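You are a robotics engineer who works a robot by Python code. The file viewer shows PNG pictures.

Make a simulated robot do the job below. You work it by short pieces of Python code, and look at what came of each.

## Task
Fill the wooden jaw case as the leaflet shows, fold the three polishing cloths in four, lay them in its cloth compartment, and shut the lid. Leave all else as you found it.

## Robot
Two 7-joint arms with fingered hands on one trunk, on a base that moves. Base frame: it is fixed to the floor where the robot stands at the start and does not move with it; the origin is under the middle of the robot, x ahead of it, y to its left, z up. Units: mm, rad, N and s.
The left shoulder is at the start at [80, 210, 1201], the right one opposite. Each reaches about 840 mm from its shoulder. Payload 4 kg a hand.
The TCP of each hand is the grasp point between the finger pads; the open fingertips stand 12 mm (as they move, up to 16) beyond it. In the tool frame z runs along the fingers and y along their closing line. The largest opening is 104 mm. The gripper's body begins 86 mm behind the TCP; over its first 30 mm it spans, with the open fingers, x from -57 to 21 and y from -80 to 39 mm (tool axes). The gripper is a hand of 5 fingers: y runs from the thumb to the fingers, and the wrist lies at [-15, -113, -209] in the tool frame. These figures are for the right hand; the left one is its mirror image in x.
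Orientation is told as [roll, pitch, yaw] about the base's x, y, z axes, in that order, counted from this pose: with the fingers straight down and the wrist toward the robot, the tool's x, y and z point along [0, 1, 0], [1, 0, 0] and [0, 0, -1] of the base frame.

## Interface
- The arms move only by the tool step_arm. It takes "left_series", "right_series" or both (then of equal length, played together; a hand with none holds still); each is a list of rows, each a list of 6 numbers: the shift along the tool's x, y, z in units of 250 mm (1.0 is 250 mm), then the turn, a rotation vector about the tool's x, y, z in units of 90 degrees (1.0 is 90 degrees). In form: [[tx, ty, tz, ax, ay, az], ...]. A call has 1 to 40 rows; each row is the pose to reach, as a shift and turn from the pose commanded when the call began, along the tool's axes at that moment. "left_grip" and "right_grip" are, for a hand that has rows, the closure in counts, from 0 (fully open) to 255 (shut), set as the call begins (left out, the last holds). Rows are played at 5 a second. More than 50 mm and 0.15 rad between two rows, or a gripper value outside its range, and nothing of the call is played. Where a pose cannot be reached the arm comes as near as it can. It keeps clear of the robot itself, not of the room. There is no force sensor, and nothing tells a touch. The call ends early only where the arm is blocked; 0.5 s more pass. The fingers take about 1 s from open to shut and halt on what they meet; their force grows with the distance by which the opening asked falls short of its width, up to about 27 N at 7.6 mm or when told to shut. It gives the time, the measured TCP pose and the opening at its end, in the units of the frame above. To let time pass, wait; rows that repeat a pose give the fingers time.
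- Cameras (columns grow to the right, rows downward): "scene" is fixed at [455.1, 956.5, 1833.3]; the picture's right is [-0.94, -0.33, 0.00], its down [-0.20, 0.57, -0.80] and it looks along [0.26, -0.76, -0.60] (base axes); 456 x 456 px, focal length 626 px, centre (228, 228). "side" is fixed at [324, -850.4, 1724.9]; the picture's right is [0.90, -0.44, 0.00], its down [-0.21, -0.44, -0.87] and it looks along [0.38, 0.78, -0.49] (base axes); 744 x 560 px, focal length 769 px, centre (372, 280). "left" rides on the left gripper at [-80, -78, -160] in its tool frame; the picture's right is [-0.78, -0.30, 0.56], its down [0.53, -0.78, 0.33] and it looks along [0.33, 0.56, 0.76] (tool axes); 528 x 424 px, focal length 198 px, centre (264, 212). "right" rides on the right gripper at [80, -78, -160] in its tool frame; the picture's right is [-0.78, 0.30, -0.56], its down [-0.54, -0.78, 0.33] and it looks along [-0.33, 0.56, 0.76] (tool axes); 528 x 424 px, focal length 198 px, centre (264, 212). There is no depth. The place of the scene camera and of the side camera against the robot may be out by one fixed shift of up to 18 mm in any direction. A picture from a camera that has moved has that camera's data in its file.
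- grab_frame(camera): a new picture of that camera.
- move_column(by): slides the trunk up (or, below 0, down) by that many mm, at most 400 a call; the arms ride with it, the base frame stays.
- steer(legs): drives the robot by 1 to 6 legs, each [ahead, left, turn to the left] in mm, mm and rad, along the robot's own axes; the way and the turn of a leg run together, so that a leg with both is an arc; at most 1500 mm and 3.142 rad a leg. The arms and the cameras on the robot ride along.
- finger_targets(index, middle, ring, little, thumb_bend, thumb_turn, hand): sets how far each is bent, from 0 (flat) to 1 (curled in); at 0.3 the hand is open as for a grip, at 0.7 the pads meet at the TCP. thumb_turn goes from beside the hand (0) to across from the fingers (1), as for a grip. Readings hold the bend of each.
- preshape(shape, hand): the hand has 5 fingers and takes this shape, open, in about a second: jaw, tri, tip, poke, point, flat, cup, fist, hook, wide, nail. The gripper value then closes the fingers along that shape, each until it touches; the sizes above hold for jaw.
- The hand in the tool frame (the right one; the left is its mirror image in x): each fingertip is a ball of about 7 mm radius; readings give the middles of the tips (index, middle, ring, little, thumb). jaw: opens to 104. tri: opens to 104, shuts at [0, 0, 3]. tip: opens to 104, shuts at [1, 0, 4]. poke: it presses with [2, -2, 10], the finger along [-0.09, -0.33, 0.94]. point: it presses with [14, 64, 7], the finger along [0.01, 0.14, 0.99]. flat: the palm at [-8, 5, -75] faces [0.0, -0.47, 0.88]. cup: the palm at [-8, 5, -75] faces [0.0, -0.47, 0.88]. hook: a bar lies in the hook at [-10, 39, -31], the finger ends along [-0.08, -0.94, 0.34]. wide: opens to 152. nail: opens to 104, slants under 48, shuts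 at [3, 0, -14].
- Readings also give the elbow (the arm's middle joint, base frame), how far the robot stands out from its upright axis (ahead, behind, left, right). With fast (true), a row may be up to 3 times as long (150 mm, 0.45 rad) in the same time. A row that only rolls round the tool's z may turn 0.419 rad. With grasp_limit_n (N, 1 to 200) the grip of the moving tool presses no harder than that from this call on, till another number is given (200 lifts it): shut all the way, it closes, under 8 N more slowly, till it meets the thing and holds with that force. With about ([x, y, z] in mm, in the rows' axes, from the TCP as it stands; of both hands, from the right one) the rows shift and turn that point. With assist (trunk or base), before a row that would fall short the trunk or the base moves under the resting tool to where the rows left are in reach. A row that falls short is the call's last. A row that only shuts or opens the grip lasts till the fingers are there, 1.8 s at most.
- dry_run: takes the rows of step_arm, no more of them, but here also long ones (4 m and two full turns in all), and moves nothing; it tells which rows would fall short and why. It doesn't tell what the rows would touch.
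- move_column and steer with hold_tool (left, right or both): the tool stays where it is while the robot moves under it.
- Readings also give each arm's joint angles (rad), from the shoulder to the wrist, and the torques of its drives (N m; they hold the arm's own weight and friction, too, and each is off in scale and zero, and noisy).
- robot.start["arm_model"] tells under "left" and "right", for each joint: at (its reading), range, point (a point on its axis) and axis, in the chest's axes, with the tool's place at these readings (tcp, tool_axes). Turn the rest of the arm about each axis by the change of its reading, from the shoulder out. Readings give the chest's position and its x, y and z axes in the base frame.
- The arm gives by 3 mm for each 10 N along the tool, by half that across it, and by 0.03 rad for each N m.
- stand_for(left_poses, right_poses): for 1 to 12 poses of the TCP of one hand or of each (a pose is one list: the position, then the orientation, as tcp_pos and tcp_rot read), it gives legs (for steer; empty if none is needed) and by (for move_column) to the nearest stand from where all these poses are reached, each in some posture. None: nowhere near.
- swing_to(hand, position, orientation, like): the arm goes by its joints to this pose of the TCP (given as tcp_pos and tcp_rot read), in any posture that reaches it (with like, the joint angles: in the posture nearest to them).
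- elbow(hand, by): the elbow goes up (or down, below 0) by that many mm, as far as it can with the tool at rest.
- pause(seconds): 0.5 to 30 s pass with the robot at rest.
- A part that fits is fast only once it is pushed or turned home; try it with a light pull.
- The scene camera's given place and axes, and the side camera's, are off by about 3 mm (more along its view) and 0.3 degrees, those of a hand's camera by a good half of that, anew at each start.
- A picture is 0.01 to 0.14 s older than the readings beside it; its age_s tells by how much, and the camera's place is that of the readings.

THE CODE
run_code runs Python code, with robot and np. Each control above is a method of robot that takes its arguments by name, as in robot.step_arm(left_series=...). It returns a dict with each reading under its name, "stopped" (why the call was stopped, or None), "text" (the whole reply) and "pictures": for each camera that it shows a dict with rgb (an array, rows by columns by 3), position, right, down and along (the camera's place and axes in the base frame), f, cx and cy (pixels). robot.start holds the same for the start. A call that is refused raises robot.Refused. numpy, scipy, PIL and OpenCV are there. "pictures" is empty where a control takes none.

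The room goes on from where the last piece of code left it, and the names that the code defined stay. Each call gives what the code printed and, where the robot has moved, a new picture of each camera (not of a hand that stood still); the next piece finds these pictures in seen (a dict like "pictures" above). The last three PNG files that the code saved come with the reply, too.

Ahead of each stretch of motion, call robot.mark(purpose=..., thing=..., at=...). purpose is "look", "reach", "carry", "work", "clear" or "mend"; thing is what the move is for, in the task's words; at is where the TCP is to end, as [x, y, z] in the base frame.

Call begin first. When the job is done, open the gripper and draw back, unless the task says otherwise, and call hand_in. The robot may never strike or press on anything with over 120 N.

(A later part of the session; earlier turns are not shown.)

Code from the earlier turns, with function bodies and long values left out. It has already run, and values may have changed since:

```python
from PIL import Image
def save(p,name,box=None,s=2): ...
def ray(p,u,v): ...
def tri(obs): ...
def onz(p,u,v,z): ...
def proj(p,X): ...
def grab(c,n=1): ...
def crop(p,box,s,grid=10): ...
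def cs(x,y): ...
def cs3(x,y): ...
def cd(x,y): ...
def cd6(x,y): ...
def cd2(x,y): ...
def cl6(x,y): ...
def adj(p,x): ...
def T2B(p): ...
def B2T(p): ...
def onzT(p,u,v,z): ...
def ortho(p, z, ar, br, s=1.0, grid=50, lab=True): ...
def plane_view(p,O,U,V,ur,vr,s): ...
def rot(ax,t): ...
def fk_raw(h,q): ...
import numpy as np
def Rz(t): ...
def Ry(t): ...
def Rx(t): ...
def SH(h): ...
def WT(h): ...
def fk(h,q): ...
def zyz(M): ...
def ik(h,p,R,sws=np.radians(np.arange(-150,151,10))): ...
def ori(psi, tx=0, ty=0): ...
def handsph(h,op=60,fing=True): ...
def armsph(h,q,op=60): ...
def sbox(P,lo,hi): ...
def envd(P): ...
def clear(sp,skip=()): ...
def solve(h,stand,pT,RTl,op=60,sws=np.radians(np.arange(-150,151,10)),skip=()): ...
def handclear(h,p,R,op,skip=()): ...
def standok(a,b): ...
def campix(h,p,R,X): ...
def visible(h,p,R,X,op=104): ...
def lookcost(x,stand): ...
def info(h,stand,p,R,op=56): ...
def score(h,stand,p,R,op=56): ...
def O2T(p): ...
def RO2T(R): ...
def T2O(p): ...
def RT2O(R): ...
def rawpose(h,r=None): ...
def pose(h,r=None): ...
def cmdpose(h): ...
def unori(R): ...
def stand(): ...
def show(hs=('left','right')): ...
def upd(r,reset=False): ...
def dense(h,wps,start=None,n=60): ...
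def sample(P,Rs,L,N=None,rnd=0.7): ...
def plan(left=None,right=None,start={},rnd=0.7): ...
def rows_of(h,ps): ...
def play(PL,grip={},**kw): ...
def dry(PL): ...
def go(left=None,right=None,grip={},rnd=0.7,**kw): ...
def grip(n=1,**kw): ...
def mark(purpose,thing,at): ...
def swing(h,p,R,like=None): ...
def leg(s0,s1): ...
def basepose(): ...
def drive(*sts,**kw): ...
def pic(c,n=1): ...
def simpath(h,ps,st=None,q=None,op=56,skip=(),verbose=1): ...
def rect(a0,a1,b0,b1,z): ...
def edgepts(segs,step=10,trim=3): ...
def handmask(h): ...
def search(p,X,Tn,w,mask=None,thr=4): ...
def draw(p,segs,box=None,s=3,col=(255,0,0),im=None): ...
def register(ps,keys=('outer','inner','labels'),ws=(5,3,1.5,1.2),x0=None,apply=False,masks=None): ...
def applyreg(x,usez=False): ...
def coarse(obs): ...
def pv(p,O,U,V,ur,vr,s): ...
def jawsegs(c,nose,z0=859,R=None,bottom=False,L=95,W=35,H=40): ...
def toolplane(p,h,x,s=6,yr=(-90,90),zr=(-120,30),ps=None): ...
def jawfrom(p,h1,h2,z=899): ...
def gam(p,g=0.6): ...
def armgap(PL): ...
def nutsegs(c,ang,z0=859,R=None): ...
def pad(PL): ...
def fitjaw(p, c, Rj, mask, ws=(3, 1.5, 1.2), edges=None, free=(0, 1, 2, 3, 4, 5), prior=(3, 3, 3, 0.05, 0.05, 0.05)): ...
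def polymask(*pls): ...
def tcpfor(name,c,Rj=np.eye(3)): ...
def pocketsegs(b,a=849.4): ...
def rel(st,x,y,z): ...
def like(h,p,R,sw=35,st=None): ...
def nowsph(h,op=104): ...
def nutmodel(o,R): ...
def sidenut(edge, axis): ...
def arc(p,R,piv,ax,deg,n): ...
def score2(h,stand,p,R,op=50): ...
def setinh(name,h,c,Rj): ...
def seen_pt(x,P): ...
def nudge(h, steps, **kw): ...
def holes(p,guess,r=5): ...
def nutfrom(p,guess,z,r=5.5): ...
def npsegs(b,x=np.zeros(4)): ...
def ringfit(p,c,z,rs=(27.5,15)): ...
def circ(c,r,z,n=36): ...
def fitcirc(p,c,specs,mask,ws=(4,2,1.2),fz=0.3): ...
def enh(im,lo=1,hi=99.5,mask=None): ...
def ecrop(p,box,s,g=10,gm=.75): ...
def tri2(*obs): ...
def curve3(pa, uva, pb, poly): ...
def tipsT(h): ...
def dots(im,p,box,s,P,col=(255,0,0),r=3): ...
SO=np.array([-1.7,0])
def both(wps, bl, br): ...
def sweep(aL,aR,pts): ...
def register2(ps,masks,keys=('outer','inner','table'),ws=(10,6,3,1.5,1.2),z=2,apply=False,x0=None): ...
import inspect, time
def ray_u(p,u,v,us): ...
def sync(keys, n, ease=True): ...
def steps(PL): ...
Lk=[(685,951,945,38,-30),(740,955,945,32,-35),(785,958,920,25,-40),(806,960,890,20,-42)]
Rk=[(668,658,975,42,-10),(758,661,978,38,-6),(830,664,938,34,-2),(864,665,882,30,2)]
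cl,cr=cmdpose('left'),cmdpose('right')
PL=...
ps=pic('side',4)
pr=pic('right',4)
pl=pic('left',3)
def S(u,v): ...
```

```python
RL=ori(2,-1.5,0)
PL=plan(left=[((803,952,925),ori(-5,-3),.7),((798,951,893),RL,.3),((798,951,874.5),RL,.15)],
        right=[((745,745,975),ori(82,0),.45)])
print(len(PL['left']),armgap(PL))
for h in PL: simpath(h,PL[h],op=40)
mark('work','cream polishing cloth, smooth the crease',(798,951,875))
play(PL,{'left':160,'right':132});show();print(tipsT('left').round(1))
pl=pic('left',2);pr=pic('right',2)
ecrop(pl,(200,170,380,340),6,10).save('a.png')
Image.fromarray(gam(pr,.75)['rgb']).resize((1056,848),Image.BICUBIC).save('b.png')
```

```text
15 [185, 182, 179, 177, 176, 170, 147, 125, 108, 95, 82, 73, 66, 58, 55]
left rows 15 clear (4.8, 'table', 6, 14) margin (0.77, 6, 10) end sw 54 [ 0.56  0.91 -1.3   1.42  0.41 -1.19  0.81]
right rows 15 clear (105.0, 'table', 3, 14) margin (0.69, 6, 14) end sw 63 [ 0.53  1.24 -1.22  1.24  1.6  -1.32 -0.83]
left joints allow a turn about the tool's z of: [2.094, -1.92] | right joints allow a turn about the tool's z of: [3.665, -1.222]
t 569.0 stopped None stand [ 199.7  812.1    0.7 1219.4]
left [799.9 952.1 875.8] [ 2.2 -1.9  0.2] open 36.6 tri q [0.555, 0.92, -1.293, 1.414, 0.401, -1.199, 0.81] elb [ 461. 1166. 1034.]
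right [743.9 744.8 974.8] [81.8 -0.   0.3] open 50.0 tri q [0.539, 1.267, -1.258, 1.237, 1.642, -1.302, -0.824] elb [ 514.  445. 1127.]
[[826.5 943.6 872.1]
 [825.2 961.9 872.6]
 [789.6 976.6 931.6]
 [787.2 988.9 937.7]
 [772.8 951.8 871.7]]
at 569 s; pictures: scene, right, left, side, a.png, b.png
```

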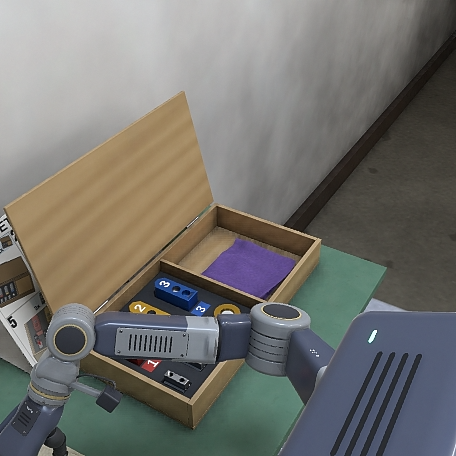

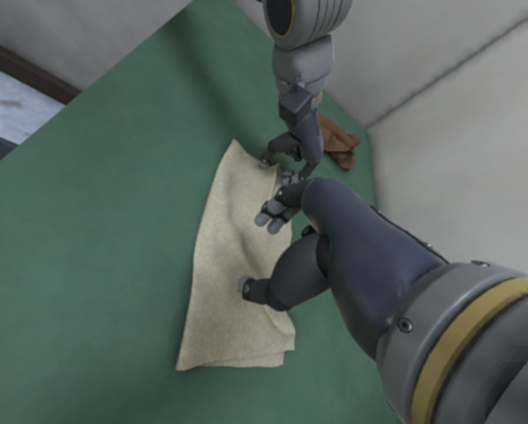

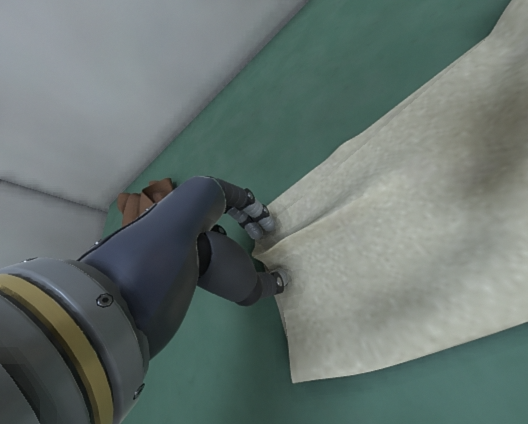

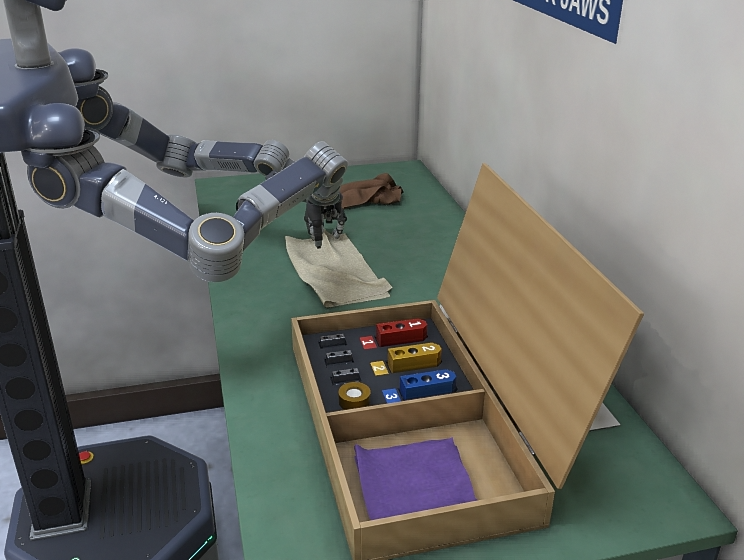

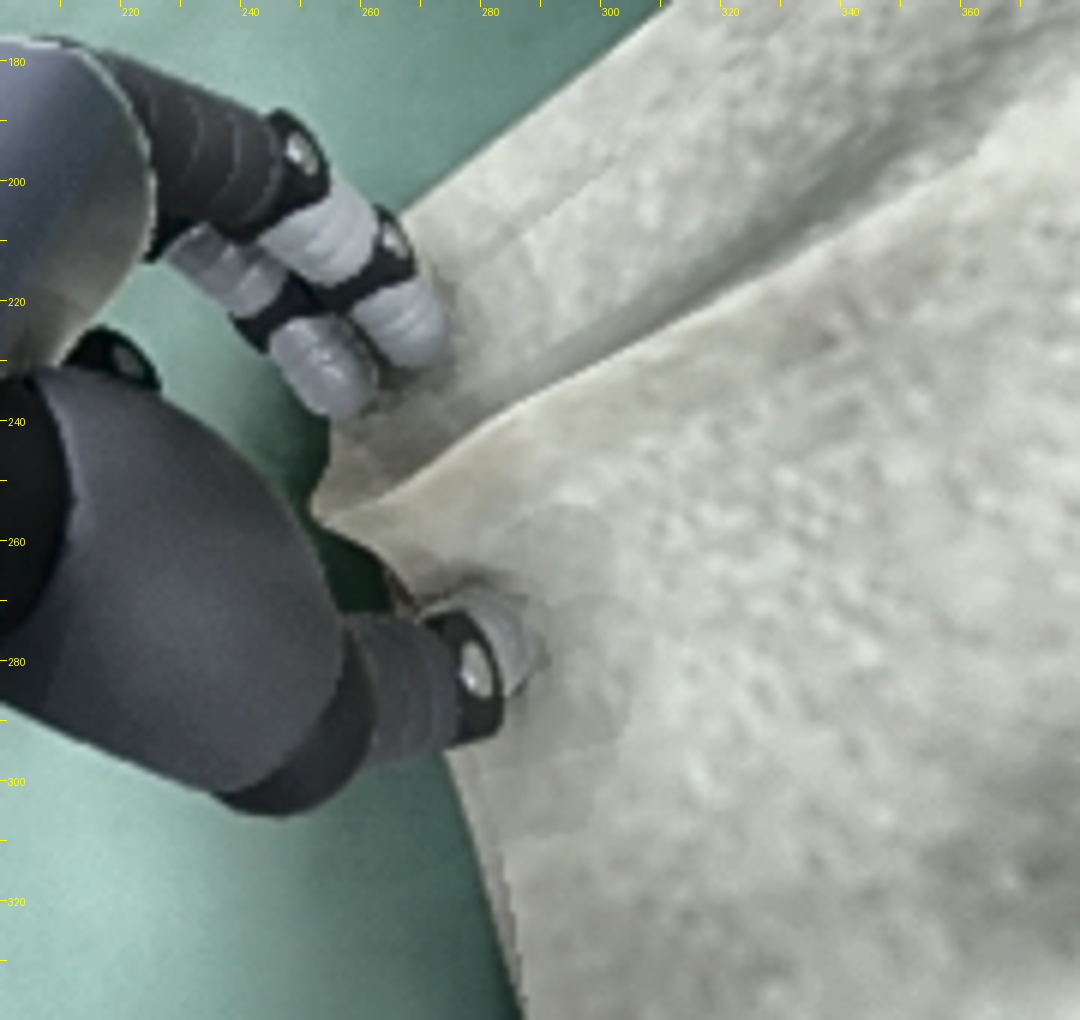

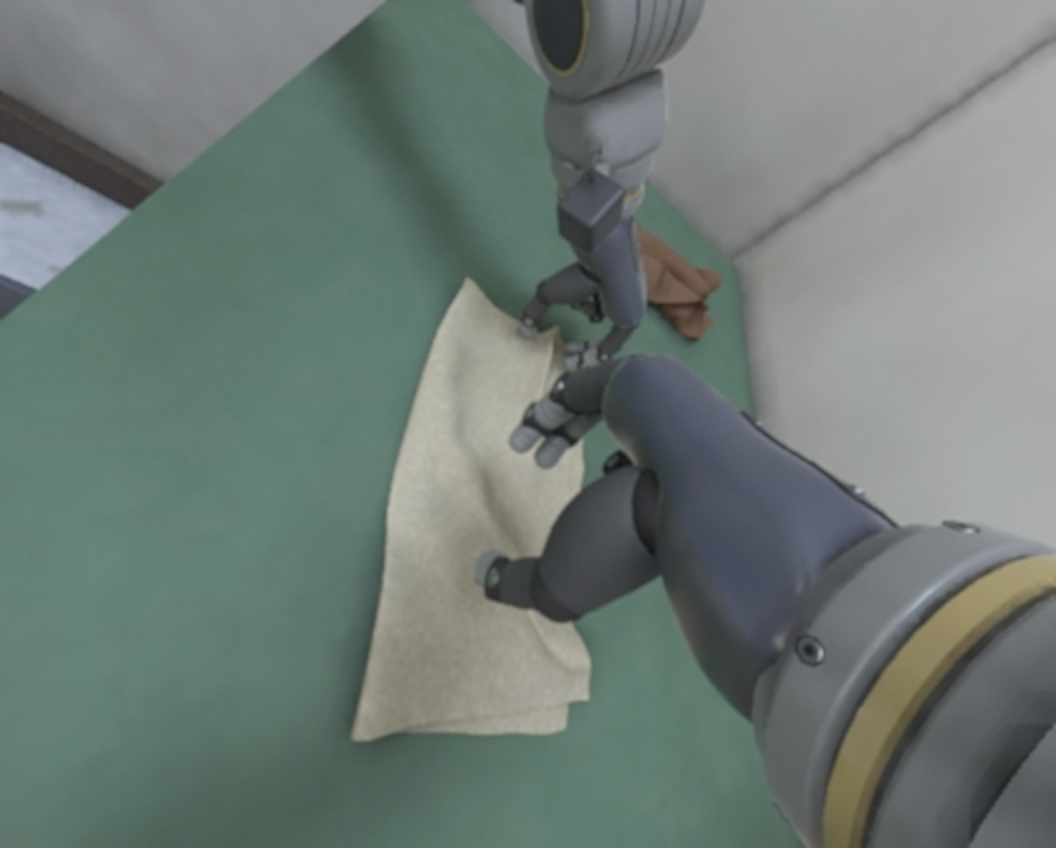

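```python
mark('work','cream polishing cloth, smooth the crease',(808,951,873))
go(left=[((799,951,872.5),RL,.05)])
play({'left':[(np.array([805,951.3,872.5]),RL),(np.array([809,951.6,872.5]),RL),(np.array([809,951.6,872.5]),RL)]},{'left':113});show();print(tipsT('left').round(1))
pl=pic('left',2)
ecrop(pl,(200,170,380,340),6,10).save('a.png')
```

```text
left joints allow a turn about the tool's z of: [1.92, -1.92]
t 569.6 stopped None stand [ 198.2  812.9    0.7 1220.4]
left [799.4 952.5 874.2] [ 2.1 -1.9  0.1] open 37.2 tri q [0.553, 0.918, -1.293, 1.405, 0.401, -1.192, 0.806] elb [ 461. 1166. 1034.]
left joints allow a turn about the tool's z of: [1.92, -1.745]
t 570.7 stopped None stand [ 198.7  813.     0.7 1220.3]
left [810.1 953.1 873.1] [ 2.2 -1.9  0.2] open 59.4 tri q [0.531, 0.934, -1.276, 1.358, 0.415, -1.173, 0.792] elb [ 468. 1162. 1038.]
right [744.5 746.2 975.3] [81.8  0.   0.3] open 50.0 tri q [0.539, 1.267, -1.257, 1.239, 1.642, -1.302, -0.822] elb [ 514.  445. 1127.]
[[846.8 946.2 870.1]
 [845.8 963.8 870.4]
 [799.8 977.6 928.9]
 [797.4 990.  935. ]
 [769.  951.3 869.6]]
at 571 s; pictures: scene, left, side, a.png
```

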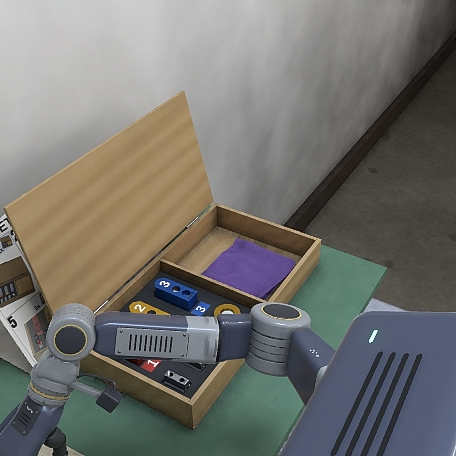

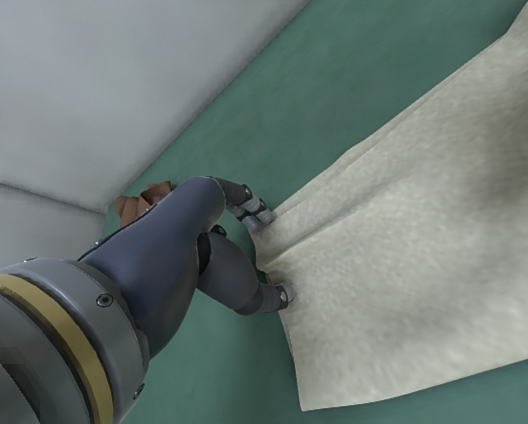

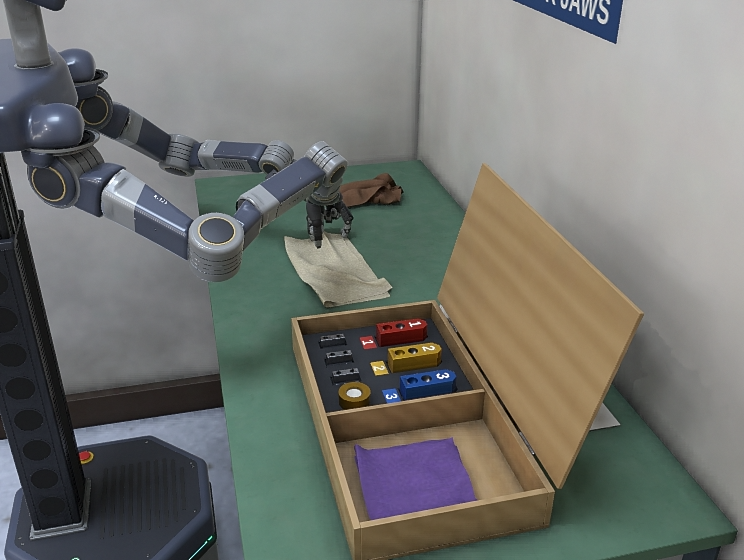

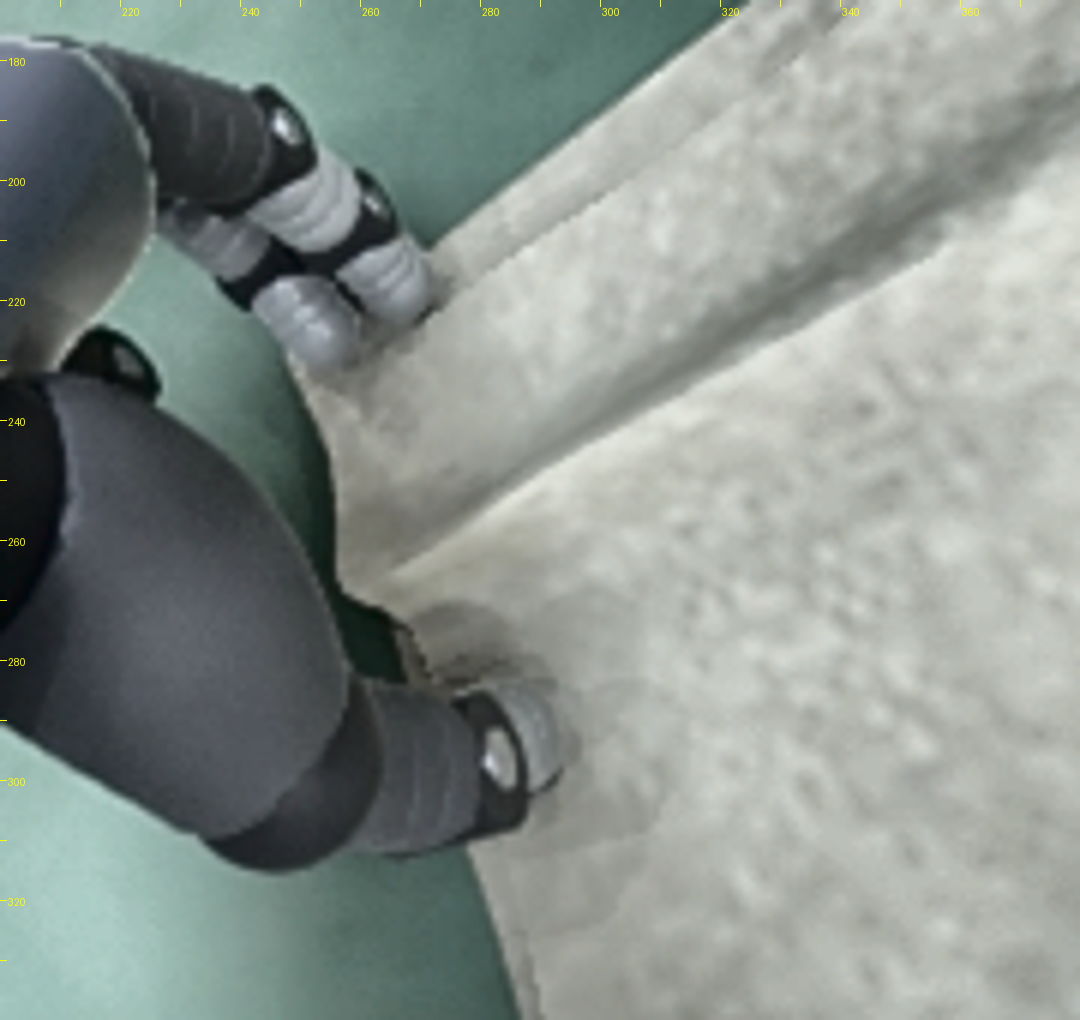

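```python
PL=plan(left=[((809,951,905),RL,.3),((832,880,945),ori(-42,0,2),.9),((846,810,915),ori(-81,0,4),.8)],
        right=[((735,765,965),ori(88,0),.07),((723,799,915),ori(93,0),.2)])
print(len(PL['left']),armgap(PL))
for h in PL: simpath(h,PL[h],op=50)
mark('reach','cream polishing cloth, middle line',(846,808,871))
play(PL,{'left':132,'right':132});show()
ps=pic('side',2);pr=pic('right',3);pl=pic('left',2)
ortho(pl,865,(660,920),(600,1020),2.6,50).save('b.png')
ortho(pr,865,(660,920),(600,1020),2.6,50).save('c.png')
```

```text
20 [53, 53, 51, 51, 51, 51, 53, 55, 58, 61, 64, 61, 52, 43, 37, 32, 31, 33, 35, 35]
left rows 20 clear (6.2, 'table', 6, 0) margin (0.48, 4, 19) end sw 54 [ 0.03  1.25 -1.    0.52  1.47 -1.19 -1.16]
right rows 20 clear (45.0, 'table', 3, 19) margin (0.7, 6, 7) end sw 66 [ 0.41  1.17 -1.33  1.16  1.64 -1.24 -1.  ]
left joints allow a turn about the tool's z of: [0.175, -1.571] | right joints allow a turn about the tool's z of: [2.793, -1.396]
t 575.1 stopped None stand [ 200.4  812.3    0.7 1220.4]
left [847.9 811.4 915.1] [-80.5  -0.    4.2] open 49.2 tri q [0.033, 1.265, -1.021, 0.518, 1.496, -1.182, -1.154] elb [ 557. 1053. 1120.]
right [722.1 800.7 916.6] [92.9 -0.1  0.3] open 50.0 tri q [0.401, 1.171, -1.306, 1.162, 1.628, -1.257, -0.986] elb [ 522.  481. 1100.]
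at 575 s; pictures: scene, right, left, side, b.png, c.png
```

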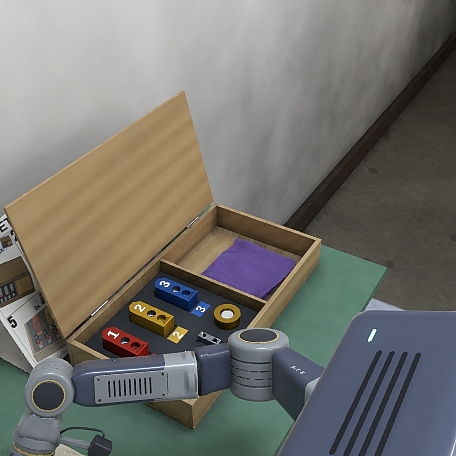

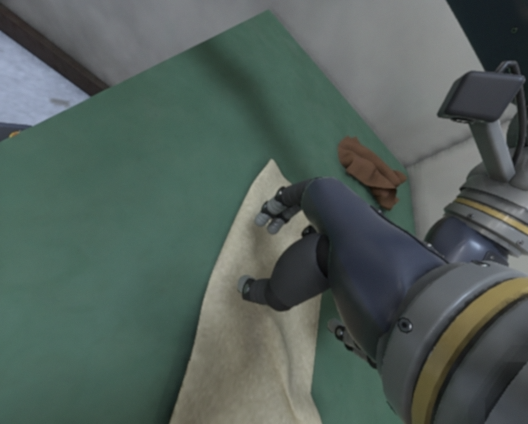

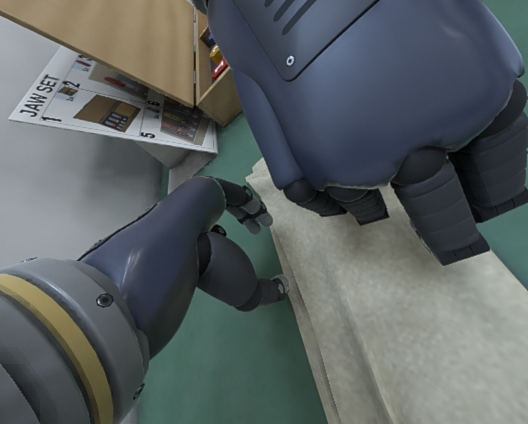

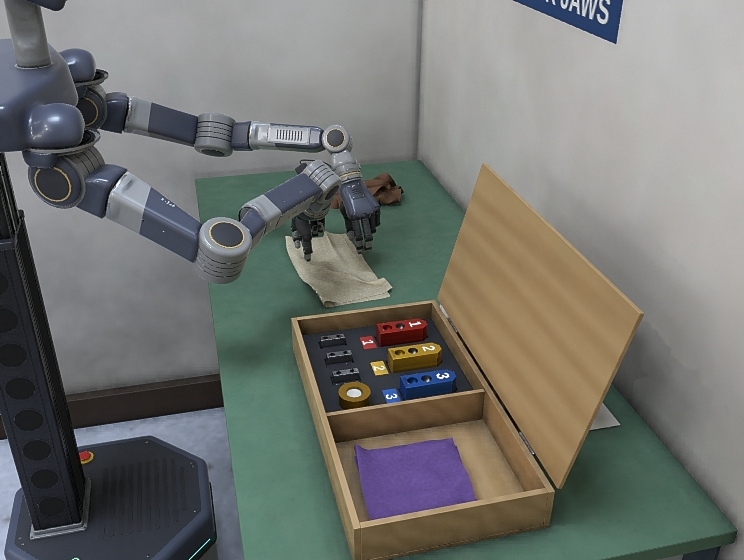

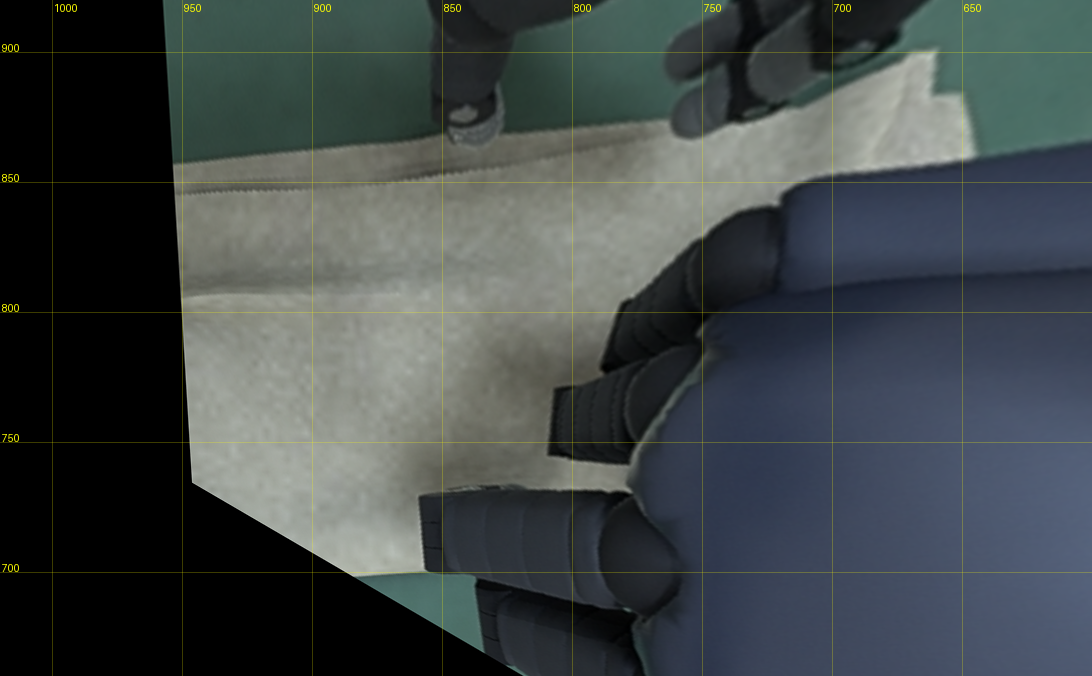

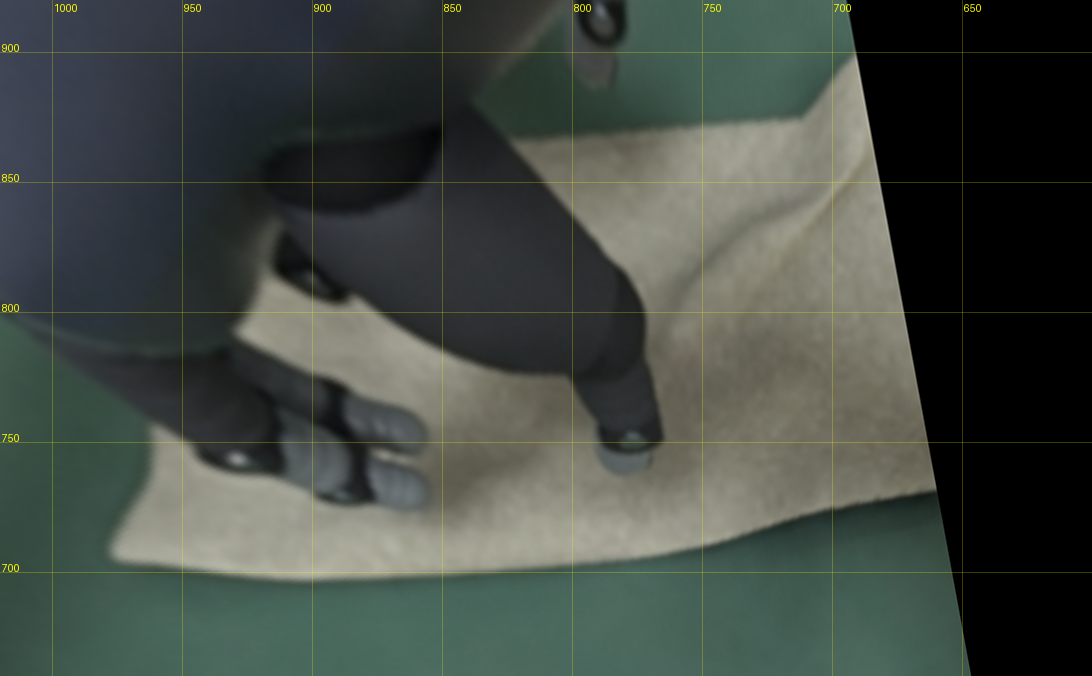

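```python
go(left=[((842,807,885),ori(-82,0,4),.25),((842,807,871),ori(-82,0,4),.15)],right=[((724,798,885),ori(93,0),.25),((724,798,871),ori(93,0),.15)])
print(tipsT('left').round(1),tipsT('right').round(1))
grip(left=255,right=255,n=3,grasp_limit_n=7)
grip(left=255,right=255,n=2,grasp_limit_n=200)
pr=pic('right',2);pl=pic('left',2);ps=pic('side',2)
ecrop(pl,(200,150,420,340),5,10).save('a.png')
ecrop(pr,(130,130,350,340),5,10).save('b.png')
ecrop(ps,(260,180,440,320),6,10).save('c.png')
```

```text
left joints allow a turn about the tool's z of: [0.175, -1.571] | right joints allow a turn about the tool's z of: [2.793, -1.222]
t 576.9 stopped None stand [ 198.2  812.3    0.7 1219.9]
left [844.6 809.3 872.5] [-81.6  -0.2   4.4] open 49.2 tri q [-0.005, 1.208, -0.997, 0.44, 1.496, -1.126, -1.257] elb [ 548. 1041. 1105.]
right [722.6 801.1 872.2] [92.9 -0.1  0.2] open 50.1 tri q [0.393, 1.1, -1.335, 1.1, 1.606, -1.196, -1.068] elb [ 518.  486. 1080.]
[[841.4 777.3 868.2]
 [859.8 779.8 868.4]
 [864.1 819.4 929.1]
 [874.3 822.5 936.8]
 [839.7 841.6 868.8]] [[712.6 832.8 868.2]
 [729.9 833.6 868.8]
 [748.4 795.2 926.9]
 [759.1 794.8 933.5]
 [724.1 767.9 869.2]]
left joints allow a turn about the tool's z of: [0.175, -1.571] | right joints allow a turn about the tool's z of: [2.793, -1.222]
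t 578.1 stopped None stand [ 197.8  811.9    0.7 1219.8]
left [845.1 808.2 874.1] [-81.6  -0.3   4.4] open 26.5 tri q [-0.007, 1.21, -0.993, 0.435, 1.497, -1.126, -1.258] elb [ 547. 1042. 1104.]
right [722.3 800.9 872.6] [92.9 -0.1  0.2] open 28.9 tri q [0.391, 1.1, -1.335, 1.1, 1.606, -1.197, -1.066] elb [ 518.  486. 1080.]
left joints allow a turn about the tool's z of: [0.175, -1.571] | right joints allow a turn about the tool's z of: [2.793, -1.222]
t 579.3 stopped None stand [ 197.3  811.9    0.7 1220.4]
left [844.5 808.6 874.3] [-81.6  -0.1   4.4] open 0.3 tri q [-0.009, 1.211, -0.997, 0.435, 1.494, -1.127, -1.257] elb [ 547. 1042. 1104.]
right [722.7 798.9 873.8] [93.  -0.1  0.1] open 0.0 tri q [0.391, 1.101, -1.335, 1.1, 1.606, -1.197, -1.066] elb [ 518.  486. 1080.]
at 580 s; pictures: scene, right, left, side, a.png, b.png, c.png
```

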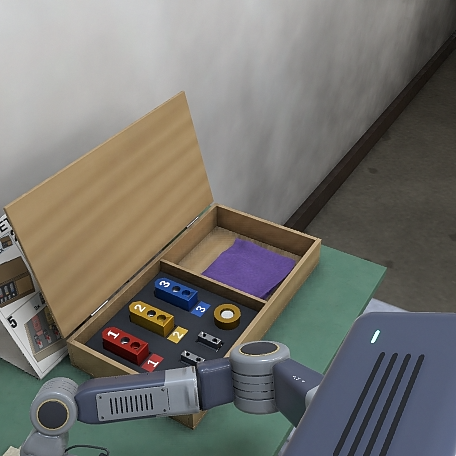

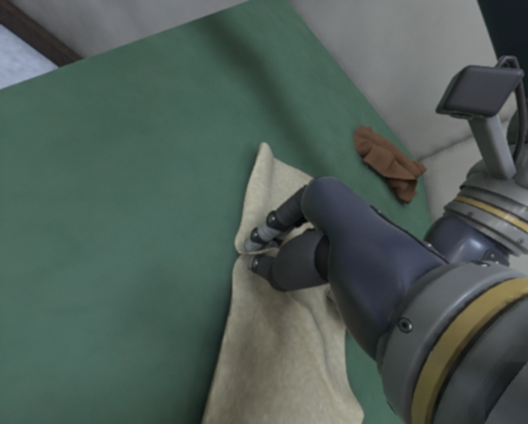

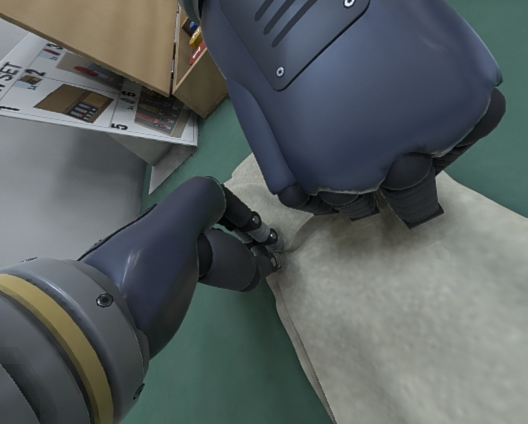

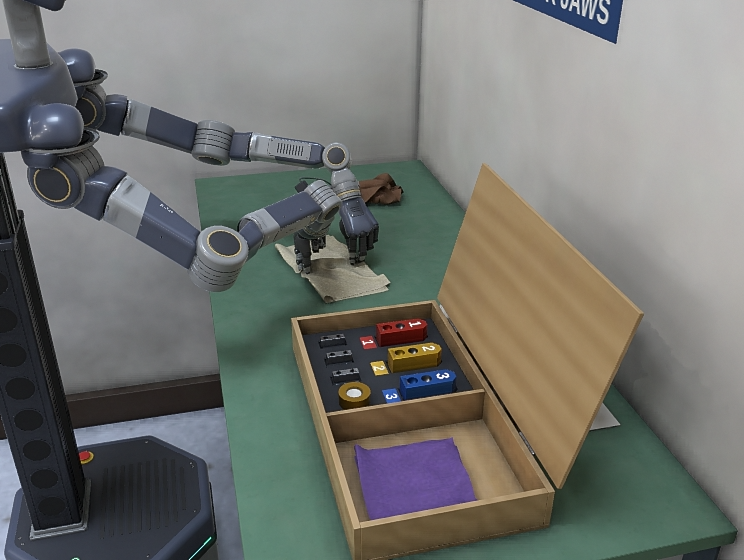

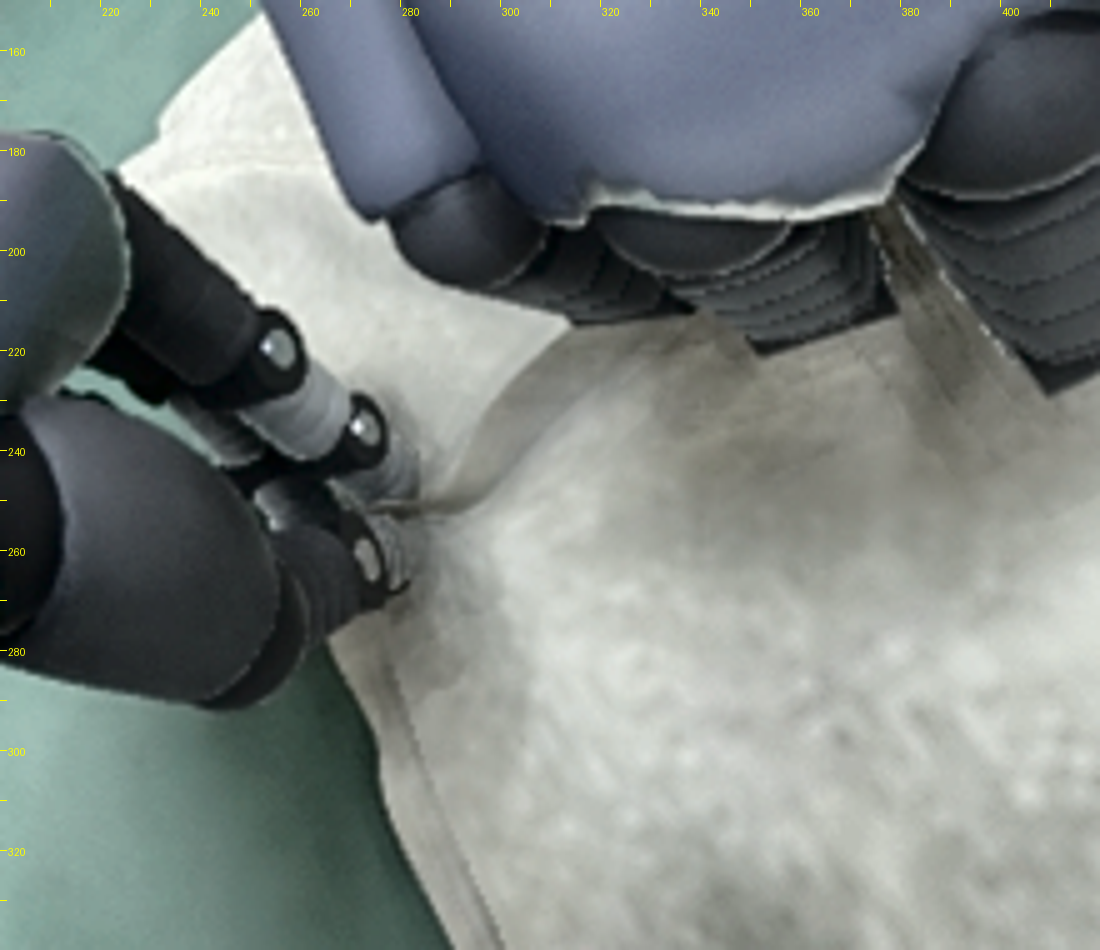

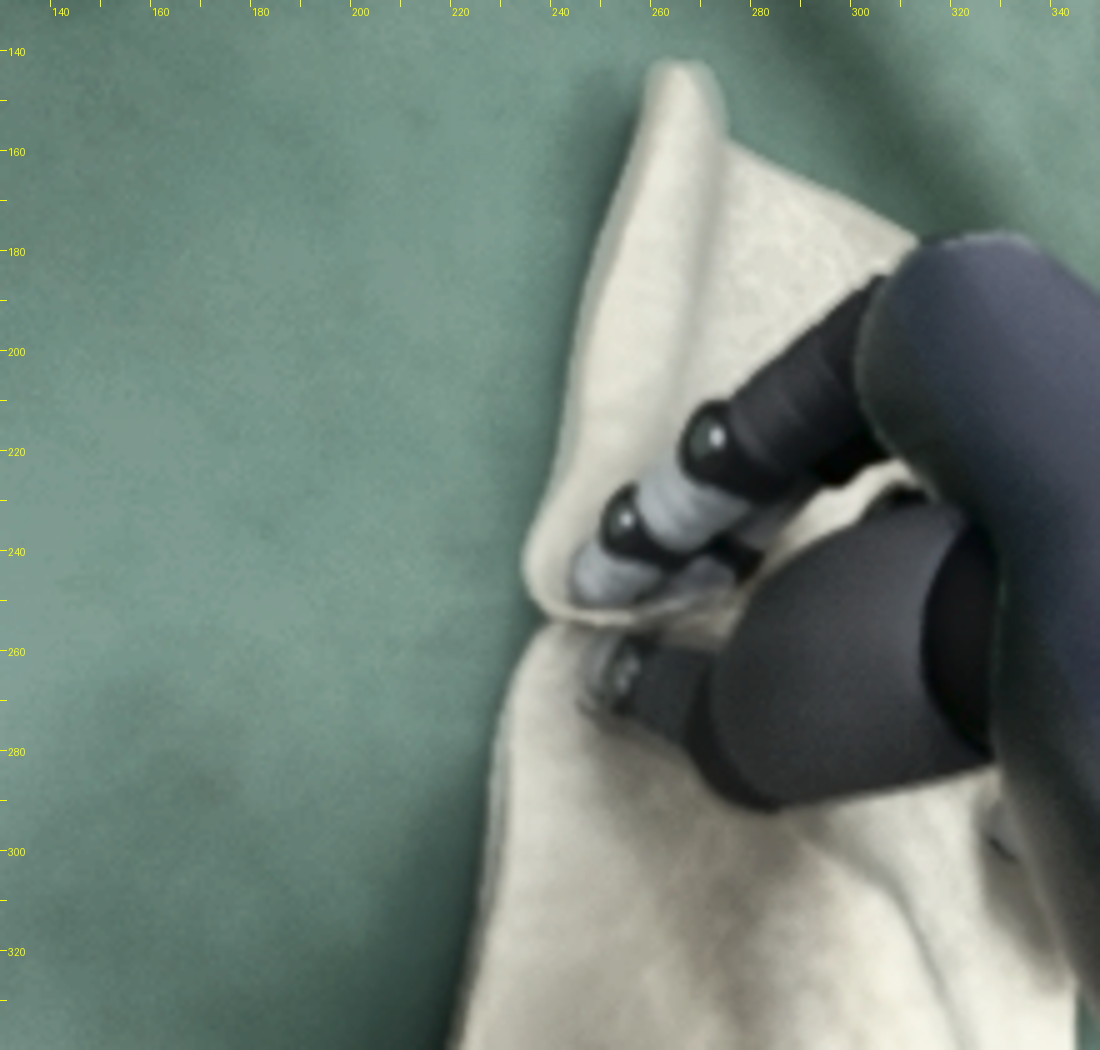

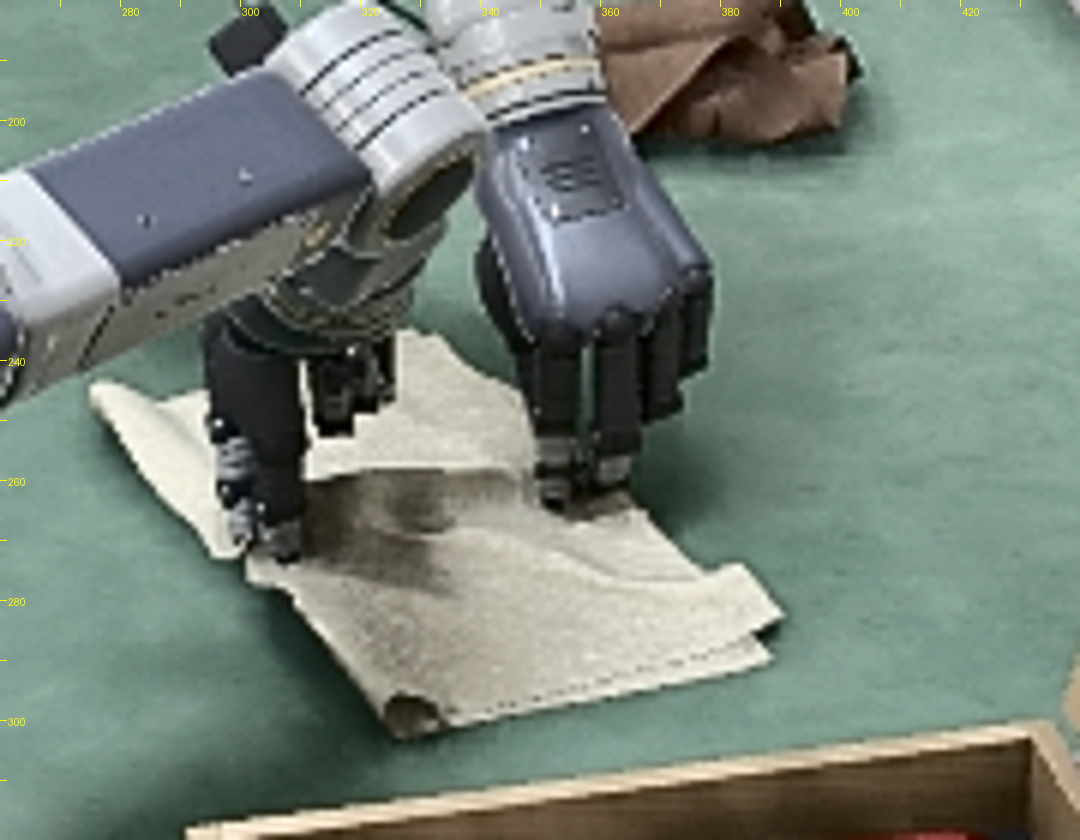

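```python
mark('work','cream polishing cloth, second fold',(828,802,1120))
cl,cr=cmdpose('left'),cmdpose('right')
dz=[2,3.5,5,7,12,22,36,50]
play({'left':[(cl[0]+[0,0,d],cl[1]) for d in dz],'right':[(cr[0]+[0,0,d],cr[1]) for d in dz]})
pr=pic('right',2);pl=pic('left',2);ps=pic('side',2)
ecrop(pl,(180,130,460,424),4,20).save('a.png')
ecrop(pr,(130,130,380,400),4,20).save('b.png')
ecrop(ps,(260,180,440,320),6,10).save('c.png')
```

```text
left joints allow a turn about the tool's z of: [0.175, -1.571] | right joints allow a turn about the tool's z of: [2.793, -1.396]
at 583 s; pictures: scene, right, left, side, a.png, b.png, c.png
```

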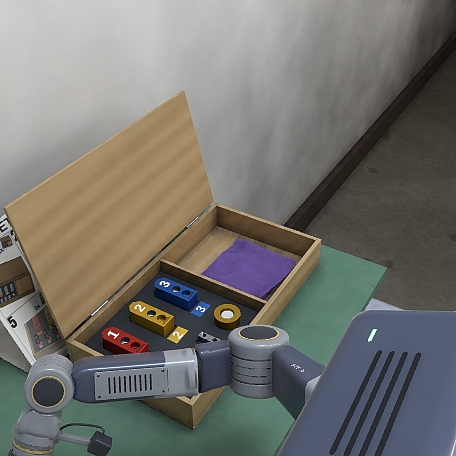

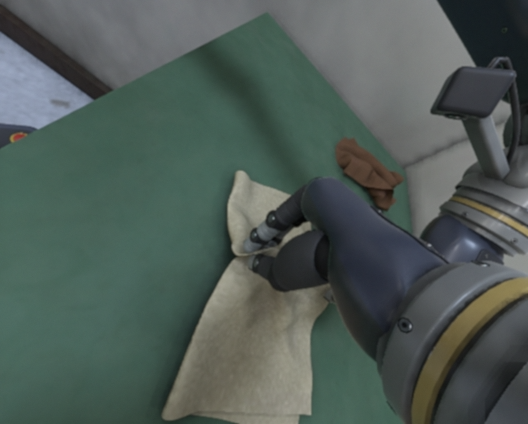

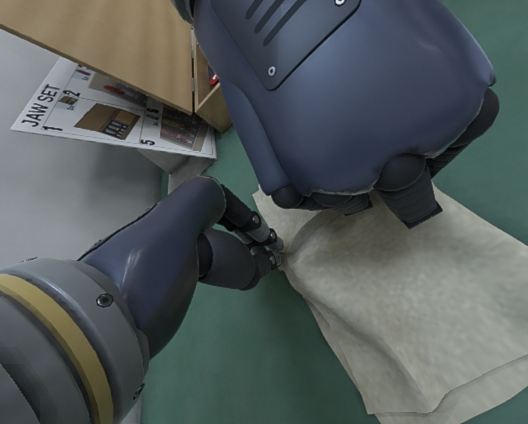

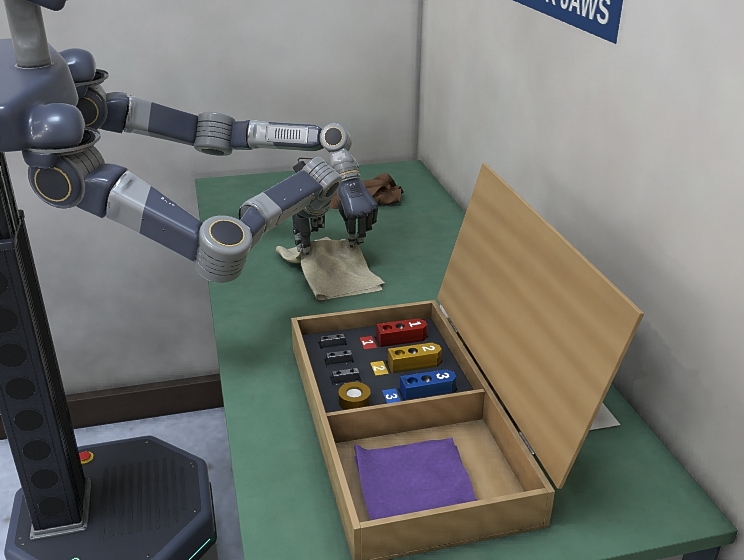

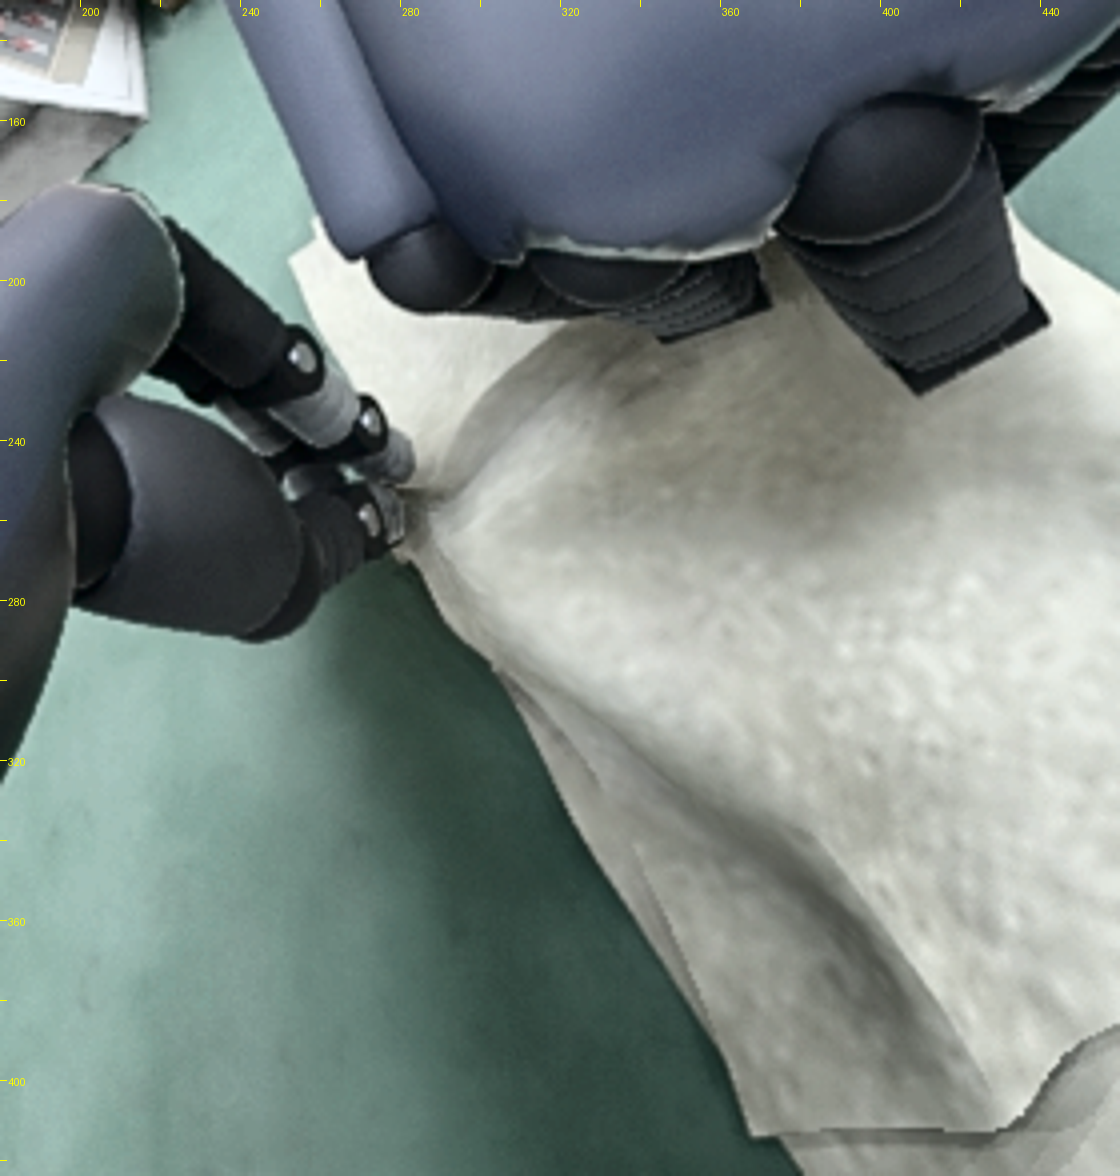

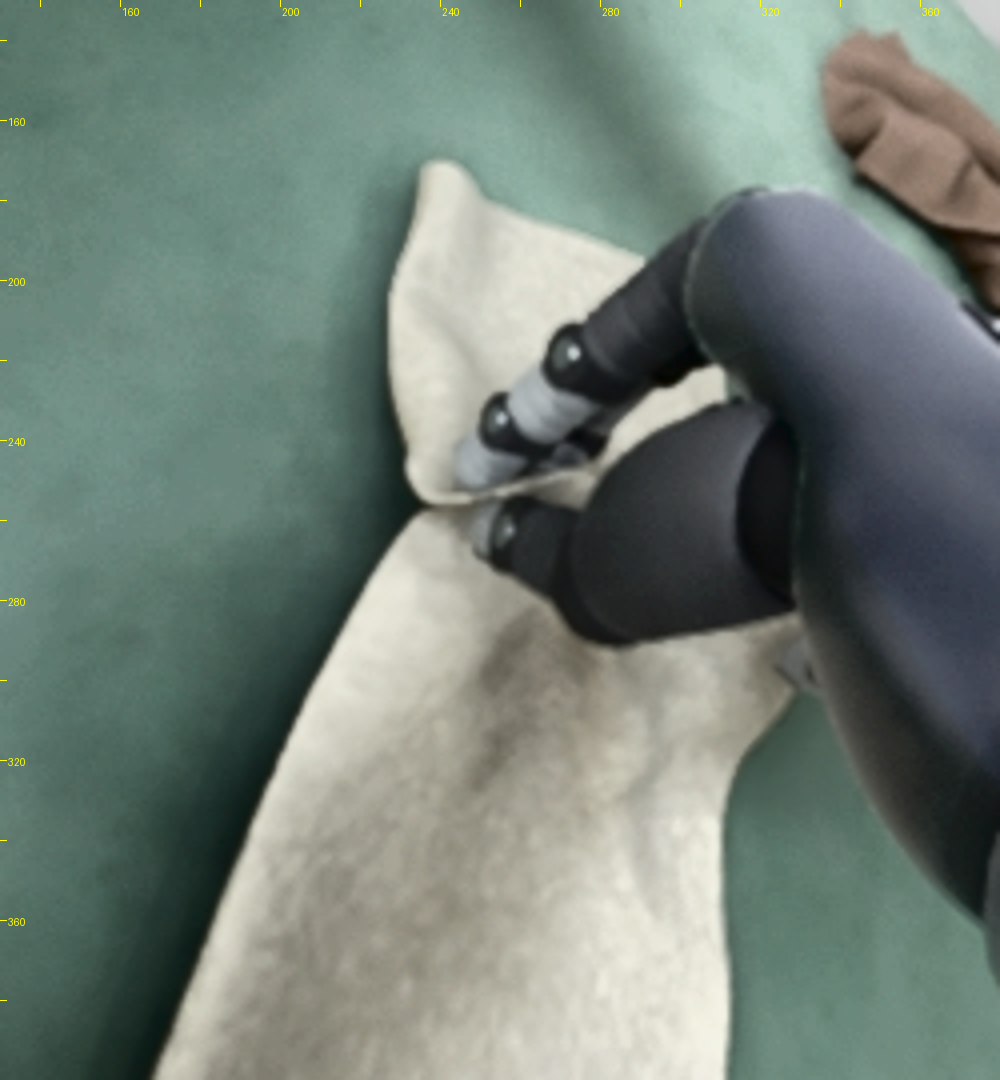

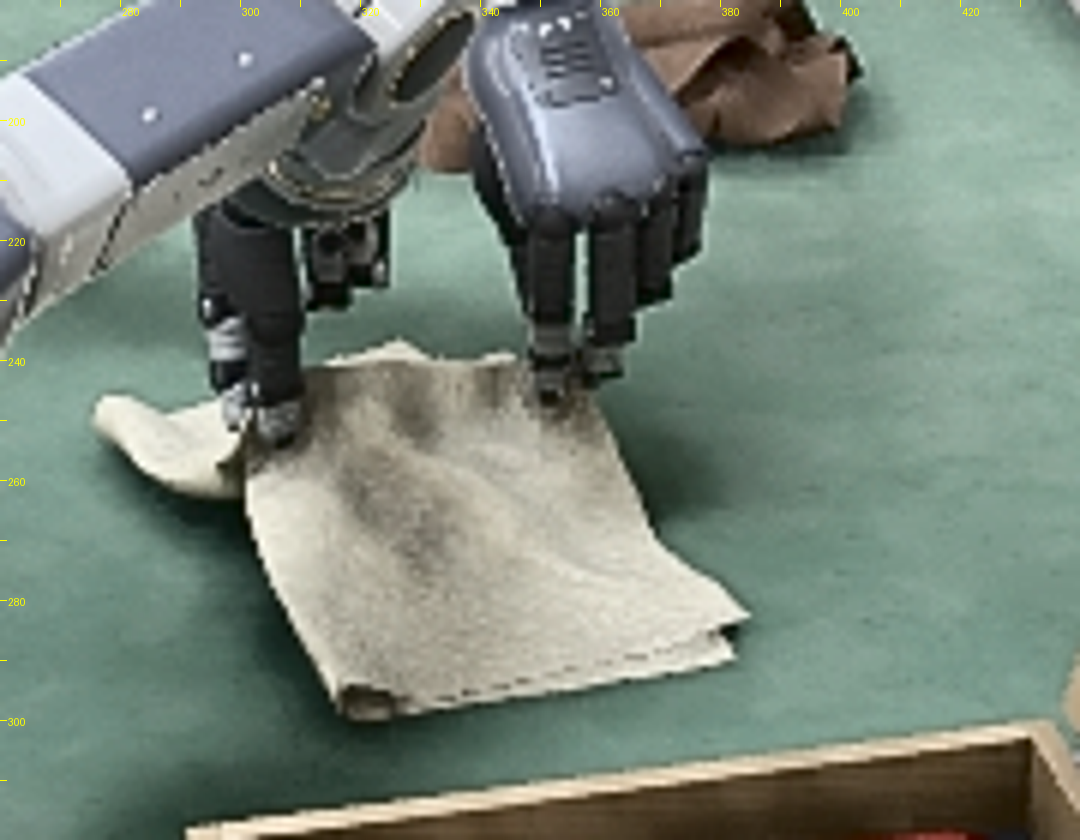

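```python
cl,cr=cmdpose('left'),cmdpose('right')
PL=sync({'left':[cl,((835,804,1020),ori(-85,0,2)),((826,801,1120),ori(-88,0,0))],'right':[cr,((715,798,1020),ori(92.5,0)),((704,798,1120),ori(92,0))]},12)
print(armgap(PL))
for h in PL: simpath(h,PL[h],op=0)
play(PL);show();time.sleep(2)
pr=pic('right',2);pl=pic('left',2);ps=pic('side',3)
ecrop(pl,(230,130,460,380),4,20).save('a.png')
ecrop(pr,(180,150,400,400),4,20).save('b.png')
ecrop(ps,(260,130,400,290),7,10).save('c.png')
```

```text
[30, 31, 32, 33, 34, 35, 36, 37, 38, 39, 39, 40]
left rows 12 clear (60.6, 'table', 0, 0) margin (0.34, 4, 11) end sw 57 [-0.04  1.65 -0.97  0.38  1.62 -1.58 -1.09]
right rows 12 clear (61.2, 'table', 3, 0) margin (0.48, 6, 11) end sw 66 [ 0.4   1.53 -1.1   1.25  1.81 -1.52 -0.7 ]
left joints allow a turn about the tool's z of: [0.0, -1.745] | right joints allow a turn about the tool's z of: [2.793, -1.047]
t 585.4 stopped None stand [ 198.4  813.     0.7 1221.3]
left [ 826.   802.  1120.5] [-87.6   0.2   0.3] open 0.3 tri q [-0.037, 1.644, -0.929, 0.41, 1.574, -1.583, -1.07] elb [ 573. 1030. 1229.]
right [ 701.3  796.8 1120.1] [92.  -0.2  0.3] open 0.0 tri q [0.407, 1.539, -1.107, 1.269, 1.829, -1.513, -0.693] elb [ 548.  473. 1202.]
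at 586 s; pictures: scene, right, left, side, a.png, b.png, c.png
```

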